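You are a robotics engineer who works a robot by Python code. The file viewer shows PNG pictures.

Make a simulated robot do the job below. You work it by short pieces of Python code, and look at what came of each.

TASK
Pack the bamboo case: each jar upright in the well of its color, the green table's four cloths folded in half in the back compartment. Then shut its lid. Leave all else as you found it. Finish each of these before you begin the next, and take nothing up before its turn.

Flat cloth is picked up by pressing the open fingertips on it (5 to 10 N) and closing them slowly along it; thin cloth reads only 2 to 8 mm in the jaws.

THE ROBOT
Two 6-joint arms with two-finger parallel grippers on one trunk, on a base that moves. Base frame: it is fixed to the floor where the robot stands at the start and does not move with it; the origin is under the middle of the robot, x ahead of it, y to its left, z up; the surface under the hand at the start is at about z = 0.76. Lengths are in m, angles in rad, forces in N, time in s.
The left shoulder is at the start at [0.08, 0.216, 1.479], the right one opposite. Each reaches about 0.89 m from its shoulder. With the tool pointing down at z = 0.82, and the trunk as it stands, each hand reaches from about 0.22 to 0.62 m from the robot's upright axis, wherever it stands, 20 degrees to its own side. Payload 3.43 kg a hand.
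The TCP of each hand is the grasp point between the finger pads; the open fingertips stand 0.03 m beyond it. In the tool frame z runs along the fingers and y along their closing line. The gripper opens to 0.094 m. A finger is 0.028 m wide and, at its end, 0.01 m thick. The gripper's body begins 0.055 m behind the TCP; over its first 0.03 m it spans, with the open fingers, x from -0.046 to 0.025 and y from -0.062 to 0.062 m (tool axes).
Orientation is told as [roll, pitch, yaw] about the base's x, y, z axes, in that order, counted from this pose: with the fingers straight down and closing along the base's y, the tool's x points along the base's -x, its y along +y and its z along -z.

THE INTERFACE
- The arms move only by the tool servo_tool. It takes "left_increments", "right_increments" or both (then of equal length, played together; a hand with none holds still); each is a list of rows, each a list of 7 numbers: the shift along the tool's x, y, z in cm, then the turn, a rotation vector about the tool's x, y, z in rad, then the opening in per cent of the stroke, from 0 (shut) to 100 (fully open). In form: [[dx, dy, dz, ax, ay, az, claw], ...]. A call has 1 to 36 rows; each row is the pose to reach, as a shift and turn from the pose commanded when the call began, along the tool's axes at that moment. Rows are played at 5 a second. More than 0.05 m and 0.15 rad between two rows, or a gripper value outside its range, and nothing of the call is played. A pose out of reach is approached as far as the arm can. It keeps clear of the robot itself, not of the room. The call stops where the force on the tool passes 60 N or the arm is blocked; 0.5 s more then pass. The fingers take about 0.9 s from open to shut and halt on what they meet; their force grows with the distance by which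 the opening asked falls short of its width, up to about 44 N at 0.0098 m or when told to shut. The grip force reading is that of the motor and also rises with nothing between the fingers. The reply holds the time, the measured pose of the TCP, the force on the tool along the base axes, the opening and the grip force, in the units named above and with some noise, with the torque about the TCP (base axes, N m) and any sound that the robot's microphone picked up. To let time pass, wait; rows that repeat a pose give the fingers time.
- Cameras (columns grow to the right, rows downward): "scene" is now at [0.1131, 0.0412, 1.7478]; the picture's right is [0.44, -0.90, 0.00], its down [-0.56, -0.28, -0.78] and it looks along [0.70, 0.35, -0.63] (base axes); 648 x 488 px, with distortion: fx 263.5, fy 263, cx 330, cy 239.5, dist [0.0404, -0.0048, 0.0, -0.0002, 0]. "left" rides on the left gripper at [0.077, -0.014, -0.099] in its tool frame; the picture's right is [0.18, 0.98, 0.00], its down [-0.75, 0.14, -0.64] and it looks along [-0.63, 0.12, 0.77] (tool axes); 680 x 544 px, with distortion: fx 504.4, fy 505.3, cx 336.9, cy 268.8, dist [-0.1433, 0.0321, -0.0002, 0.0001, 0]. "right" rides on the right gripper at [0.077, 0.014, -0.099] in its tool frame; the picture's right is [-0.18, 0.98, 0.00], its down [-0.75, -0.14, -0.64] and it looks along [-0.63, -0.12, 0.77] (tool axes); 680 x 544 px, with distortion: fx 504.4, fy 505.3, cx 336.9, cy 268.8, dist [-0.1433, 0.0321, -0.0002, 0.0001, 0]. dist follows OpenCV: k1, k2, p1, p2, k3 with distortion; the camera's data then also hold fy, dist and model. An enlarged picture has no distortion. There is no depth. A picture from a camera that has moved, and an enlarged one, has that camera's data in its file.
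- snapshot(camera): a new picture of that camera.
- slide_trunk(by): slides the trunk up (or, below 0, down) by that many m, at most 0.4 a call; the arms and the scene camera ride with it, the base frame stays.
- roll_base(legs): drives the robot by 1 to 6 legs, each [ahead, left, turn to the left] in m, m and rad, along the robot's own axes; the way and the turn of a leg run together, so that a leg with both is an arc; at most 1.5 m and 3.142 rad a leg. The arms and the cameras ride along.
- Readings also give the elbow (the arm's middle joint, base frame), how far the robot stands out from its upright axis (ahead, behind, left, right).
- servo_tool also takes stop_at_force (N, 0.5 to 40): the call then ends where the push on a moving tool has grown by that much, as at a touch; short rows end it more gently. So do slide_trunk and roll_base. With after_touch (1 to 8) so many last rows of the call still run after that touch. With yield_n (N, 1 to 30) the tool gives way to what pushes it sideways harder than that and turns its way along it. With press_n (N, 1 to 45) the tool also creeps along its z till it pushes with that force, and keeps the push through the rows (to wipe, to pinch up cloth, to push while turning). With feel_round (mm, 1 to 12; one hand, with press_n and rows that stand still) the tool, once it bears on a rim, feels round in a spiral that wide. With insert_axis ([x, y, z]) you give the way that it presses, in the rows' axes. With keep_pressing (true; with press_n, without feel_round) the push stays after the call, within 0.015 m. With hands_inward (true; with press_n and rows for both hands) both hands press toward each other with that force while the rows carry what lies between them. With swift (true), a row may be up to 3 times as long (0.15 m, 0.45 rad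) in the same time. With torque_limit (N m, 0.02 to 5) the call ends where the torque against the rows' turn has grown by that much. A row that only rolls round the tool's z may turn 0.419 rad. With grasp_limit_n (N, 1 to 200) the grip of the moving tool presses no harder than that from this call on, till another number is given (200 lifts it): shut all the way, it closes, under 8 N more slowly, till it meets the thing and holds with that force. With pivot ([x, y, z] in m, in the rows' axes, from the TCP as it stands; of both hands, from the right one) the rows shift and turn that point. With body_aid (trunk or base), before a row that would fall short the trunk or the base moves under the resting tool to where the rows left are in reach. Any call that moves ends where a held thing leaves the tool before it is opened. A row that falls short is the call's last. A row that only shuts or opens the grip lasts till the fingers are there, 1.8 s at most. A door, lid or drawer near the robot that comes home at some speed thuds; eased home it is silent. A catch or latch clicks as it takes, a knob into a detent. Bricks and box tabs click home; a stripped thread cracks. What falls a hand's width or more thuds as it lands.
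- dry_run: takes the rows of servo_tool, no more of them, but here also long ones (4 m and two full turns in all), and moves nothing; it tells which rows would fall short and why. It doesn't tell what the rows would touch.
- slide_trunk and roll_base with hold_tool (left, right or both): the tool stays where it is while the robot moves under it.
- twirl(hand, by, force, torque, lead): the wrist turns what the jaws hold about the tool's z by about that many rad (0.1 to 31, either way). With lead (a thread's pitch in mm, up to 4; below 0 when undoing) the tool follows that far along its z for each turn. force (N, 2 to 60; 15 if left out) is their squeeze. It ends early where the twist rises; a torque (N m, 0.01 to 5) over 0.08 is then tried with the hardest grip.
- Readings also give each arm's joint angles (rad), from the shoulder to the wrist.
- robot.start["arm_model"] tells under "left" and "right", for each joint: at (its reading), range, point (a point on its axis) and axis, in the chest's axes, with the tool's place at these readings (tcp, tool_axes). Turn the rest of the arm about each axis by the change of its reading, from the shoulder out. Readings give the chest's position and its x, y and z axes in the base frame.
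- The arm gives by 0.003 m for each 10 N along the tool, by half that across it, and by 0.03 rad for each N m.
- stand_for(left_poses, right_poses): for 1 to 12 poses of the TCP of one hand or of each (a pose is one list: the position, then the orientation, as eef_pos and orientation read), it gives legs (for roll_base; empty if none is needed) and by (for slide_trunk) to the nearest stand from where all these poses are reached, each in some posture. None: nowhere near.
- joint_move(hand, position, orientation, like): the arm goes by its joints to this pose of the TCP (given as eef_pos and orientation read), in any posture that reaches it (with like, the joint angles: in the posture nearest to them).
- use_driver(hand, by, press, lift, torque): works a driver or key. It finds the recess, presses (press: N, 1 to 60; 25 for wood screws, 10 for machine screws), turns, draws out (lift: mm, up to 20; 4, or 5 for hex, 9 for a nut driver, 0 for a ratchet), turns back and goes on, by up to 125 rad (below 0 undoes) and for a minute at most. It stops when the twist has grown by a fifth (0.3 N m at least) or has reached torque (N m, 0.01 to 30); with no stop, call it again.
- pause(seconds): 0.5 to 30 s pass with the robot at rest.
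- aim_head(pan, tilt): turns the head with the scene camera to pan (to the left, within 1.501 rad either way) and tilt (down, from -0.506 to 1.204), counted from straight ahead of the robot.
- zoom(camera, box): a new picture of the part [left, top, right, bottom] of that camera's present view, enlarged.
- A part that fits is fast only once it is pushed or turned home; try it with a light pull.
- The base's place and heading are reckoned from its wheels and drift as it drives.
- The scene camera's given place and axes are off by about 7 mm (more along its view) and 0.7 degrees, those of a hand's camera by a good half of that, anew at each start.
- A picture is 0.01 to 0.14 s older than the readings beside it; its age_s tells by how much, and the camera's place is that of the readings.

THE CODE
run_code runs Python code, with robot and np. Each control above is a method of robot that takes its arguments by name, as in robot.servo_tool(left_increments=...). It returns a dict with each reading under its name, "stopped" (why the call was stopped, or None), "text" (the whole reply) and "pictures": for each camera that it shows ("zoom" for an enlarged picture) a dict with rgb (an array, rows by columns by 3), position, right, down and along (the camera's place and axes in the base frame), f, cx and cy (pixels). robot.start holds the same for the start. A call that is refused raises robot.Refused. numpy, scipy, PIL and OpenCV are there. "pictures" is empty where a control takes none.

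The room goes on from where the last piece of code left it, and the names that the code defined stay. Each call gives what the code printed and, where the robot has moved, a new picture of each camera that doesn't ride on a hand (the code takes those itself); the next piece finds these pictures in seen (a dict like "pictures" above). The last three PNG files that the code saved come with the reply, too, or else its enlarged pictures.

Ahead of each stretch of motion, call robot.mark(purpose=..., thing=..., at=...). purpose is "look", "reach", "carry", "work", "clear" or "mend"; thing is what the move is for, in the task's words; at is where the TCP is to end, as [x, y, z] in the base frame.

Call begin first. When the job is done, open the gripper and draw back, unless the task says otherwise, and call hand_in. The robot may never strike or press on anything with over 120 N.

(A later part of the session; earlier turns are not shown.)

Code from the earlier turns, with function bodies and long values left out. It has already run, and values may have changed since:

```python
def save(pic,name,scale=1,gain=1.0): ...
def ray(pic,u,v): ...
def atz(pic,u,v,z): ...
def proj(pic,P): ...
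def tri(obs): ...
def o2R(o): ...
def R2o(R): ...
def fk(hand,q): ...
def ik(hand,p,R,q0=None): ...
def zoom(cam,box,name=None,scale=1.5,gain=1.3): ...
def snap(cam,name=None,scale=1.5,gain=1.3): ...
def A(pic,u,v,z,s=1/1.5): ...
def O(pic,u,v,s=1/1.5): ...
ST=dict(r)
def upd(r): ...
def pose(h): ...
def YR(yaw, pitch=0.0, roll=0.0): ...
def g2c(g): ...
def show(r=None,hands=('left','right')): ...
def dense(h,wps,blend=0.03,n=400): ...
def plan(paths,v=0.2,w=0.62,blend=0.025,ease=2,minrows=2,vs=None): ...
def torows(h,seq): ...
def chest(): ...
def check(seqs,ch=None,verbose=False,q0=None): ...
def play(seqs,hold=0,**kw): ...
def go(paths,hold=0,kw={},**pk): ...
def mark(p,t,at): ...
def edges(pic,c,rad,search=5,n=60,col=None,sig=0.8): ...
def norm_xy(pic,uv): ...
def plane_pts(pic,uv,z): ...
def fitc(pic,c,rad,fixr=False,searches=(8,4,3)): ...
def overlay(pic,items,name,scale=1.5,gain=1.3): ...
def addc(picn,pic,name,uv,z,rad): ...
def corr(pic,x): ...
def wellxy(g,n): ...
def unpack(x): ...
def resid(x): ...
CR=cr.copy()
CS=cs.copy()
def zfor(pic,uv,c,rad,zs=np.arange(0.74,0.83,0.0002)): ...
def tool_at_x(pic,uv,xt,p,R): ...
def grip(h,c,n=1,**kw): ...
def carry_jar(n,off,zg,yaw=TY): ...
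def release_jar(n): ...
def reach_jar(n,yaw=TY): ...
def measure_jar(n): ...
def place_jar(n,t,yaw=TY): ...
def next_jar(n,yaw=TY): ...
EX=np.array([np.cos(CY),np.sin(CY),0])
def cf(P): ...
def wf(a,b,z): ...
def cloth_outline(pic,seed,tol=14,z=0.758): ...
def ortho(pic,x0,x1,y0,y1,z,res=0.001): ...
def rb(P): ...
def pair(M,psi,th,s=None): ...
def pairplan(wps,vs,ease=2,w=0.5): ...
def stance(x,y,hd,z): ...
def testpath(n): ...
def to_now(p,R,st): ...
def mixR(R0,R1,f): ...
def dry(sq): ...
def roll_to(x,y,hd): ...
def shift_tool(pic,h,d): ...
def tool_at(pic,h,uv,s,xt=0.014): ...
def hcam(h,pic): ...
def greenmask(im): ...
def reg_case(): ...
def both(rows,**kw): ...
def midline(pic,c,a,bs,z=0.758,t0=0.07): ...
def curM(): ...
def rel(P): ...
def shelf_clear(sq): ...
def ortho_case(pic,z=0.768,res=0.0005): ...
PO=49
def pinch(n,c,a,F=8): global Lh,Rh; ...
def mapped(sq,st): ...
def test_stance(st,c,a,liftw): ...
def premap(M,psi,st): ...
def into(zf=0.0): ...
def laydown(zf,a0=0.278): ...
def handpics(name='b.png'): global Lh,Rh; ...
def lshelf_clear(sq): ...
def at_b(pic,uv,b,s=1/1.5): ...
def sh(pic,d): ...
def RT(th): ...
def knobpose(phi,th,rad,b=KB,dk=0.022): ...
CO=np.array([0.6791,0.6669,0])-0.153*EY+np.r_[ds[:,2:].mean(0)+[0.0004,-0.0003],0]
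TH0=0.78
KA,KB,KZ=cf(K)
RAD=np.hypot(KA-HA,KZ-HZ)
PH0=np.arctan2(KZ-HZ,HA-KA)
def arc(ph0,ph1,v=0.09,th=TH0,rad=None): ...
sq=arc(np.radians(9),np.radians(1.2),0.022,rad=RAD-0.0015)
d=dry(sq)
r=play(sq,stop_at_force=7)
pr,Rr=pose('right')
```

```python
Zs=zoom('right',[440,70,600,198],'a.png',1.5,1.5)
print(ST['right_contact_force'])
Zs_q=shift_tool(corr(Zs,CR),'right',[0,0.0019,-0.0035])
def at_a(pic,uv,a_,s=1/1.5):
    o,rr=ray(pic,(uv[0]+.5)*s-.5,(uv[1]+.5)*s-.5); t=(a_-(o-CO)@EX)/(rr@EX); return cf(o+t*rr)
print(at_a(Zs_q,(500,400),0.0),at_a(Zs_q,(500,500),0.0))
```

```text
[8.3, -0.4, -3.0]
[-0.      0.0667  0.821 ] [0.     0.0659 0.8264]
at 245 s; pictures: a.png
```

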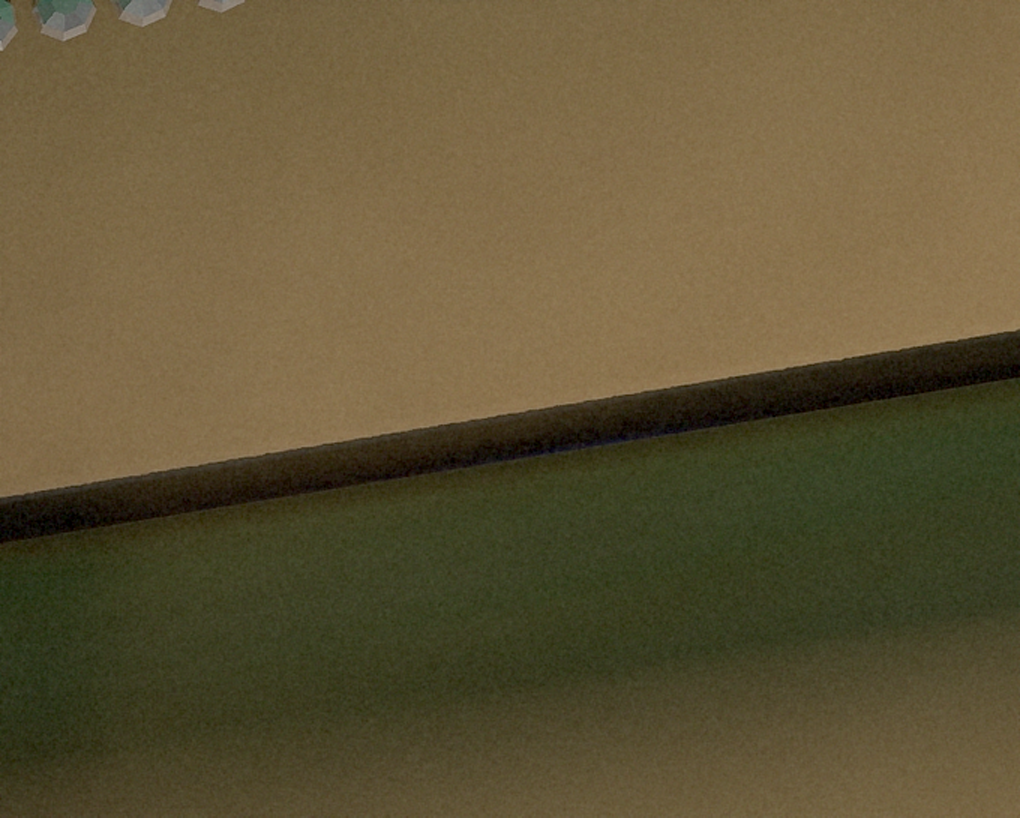

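```python
pr,Rr=pose('right')
r=play({'right':[(pr+EX*0.0008-[0,0,0.0012],Rr,0),(pr+EX*0.0015-[0,0,0.0025],Rr,0)]}); show(r,['right'])
zoom('right',[440,70,600,198],'a.png',1.0,1.5)
mark('clear','lid',pr-0.075*Rr[:,2])
r=grip('right',50,1); show(r,['right'])
zoom('right',[440,70,600,198],'b.png',1.0,1.5)
pr,Rr=pose('right')
for tgt,th in [(pr-0.03*Rr[:,2]+[-0.035,0,0.05],0.6),(pr-0.03*Rr[:,2]+[-0.025,0,0.04],0.6)]:
    sq=plan({'right':[(pr-0.03*Rr[:,2],Rr,60),(tgt,RT(th),100)]},vs=[0.08,0.12]); check(sq); d=dry(sq); print(d)
    if 'short' not in d: break
```

```text
right p [0.6551, 0.5171, 0.8549] o [0.002, -0.782, 0.063] F [8.4, 0.3, 1.8] gap 0.0178 gf 17.1
["right joints allow a turn about the tool's z of: [3.142, -2.618]"]
t 245.2 chest [0.2082, 0.7509, 1.3348]
right p [0.6554, 0.5171, 0.8546] o [0.002, -0.782, 0.063] F [3.1, 2.0, -1.0] gap 0.0466 gf 0.1
["right joints allow a turn about the tool's z of: [3.142, -2.618]"]
t 247.1 chest [0.2081, 0.7511, 1.3347]
right rows 7 bad [] qmin [ 0.21 -0.45  0.    2.14  0.13 -1.44 -0.27] qmax [ 0.23 -0.4   0.    2.45  0.2  -0.97 -0.21] elbow zmin 0.987
every row is in reach
at 247 s; pictures: scene, a.png, b.png
```

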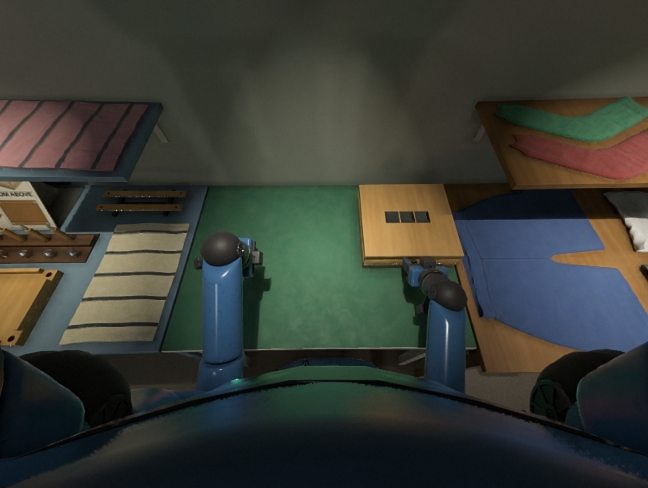

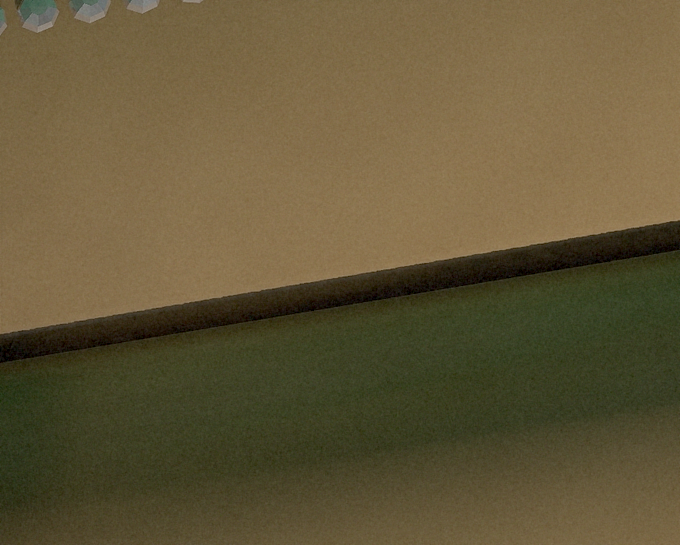

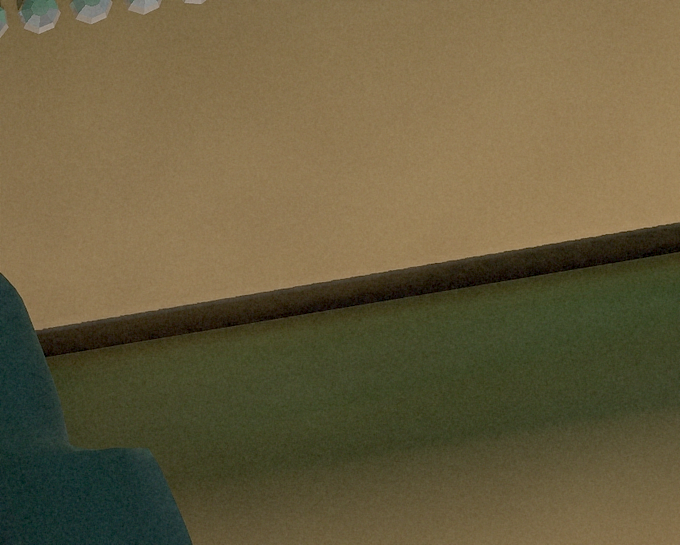

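```python
mark('clear','lid',tgt)
pl,Rl=pose('left')
sq['left']=[(pl,Rl,float(x)) for x in np.linspace(PO,100,len(sq['right'])+1)[1:]]
r=play(sq); show(r)
Rh=snap('right','b.png',1.2,1.5)
K9=corr(zoom('scene',[345,170,495,283],'a.png'),CS)
print('case corner now',cf(A(K9,118,634,0.7565)))
zoom('scene',[0,90,648,380],'c.png',1.8,1.4);
```

```text
left p [0.6155, 0.9922, 0.906] o [0.316, 0.0, -1.51] F [-0.7, 1.0, 0.5] gap 0.094 gf 0.0
right p [0.599, 0.5169, 0.9244] o [0.004, -0.597, 0.059] F [3.1, 2.0, -3.8] gap 0.094 gf 0.0
["left joints allow a turn about the tool's z of: [1.396, -4.538]", "right joints allow a turn about the tool's z of: [3.142, -2.793]"]
t 248.8 chest [0.2082, 0.7511, 1.3347]
case corner now [-0.0006  0.1534  0.7565]
at 249 s; pictures: scene, b.png, a.png, c.png
```

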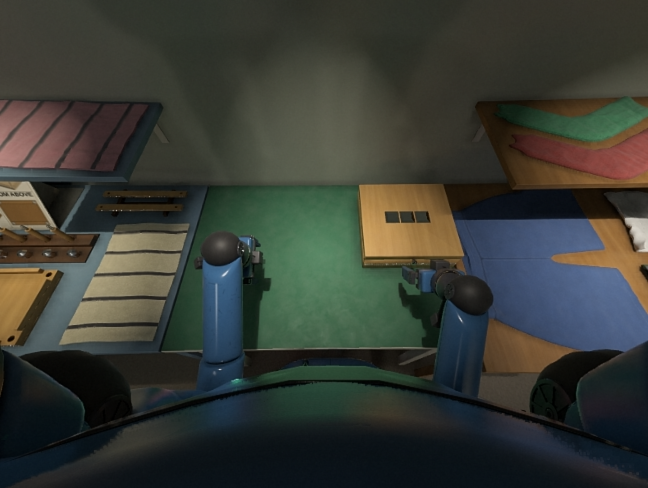

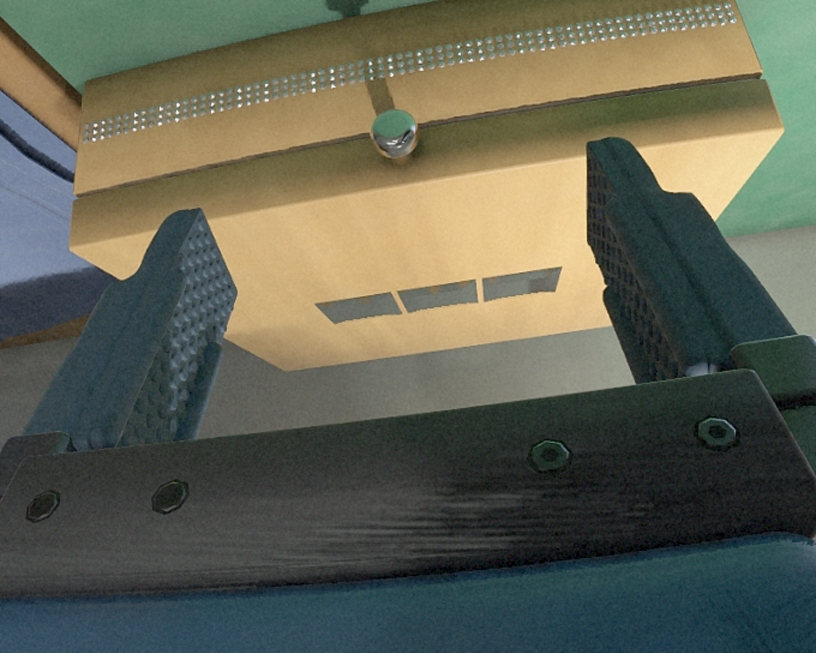

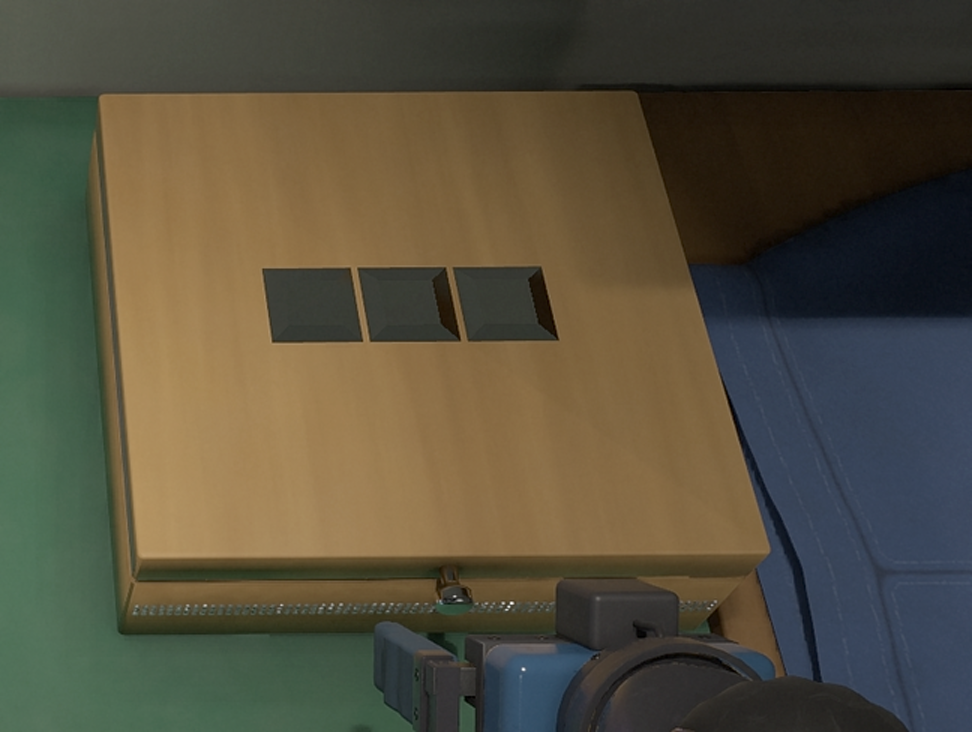

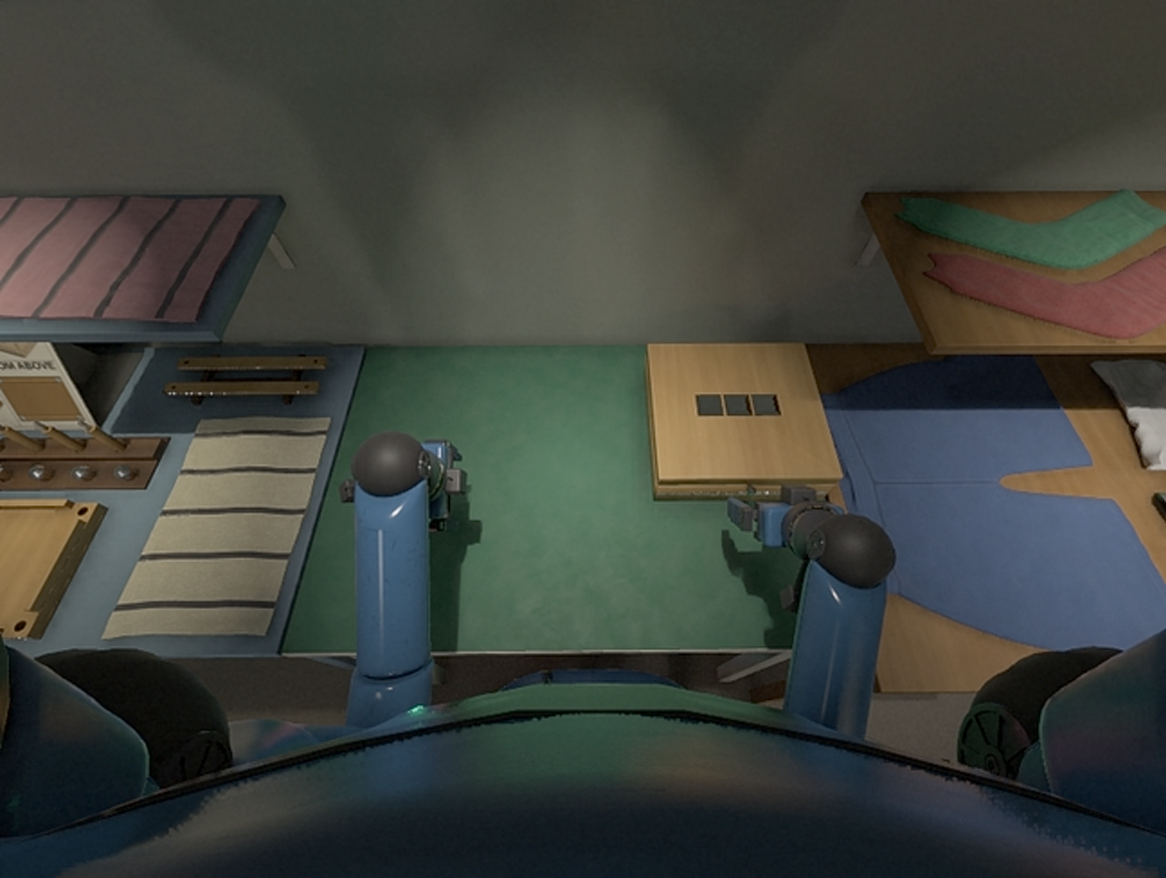

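Request:
hand_in()

```text
Handed in.
```

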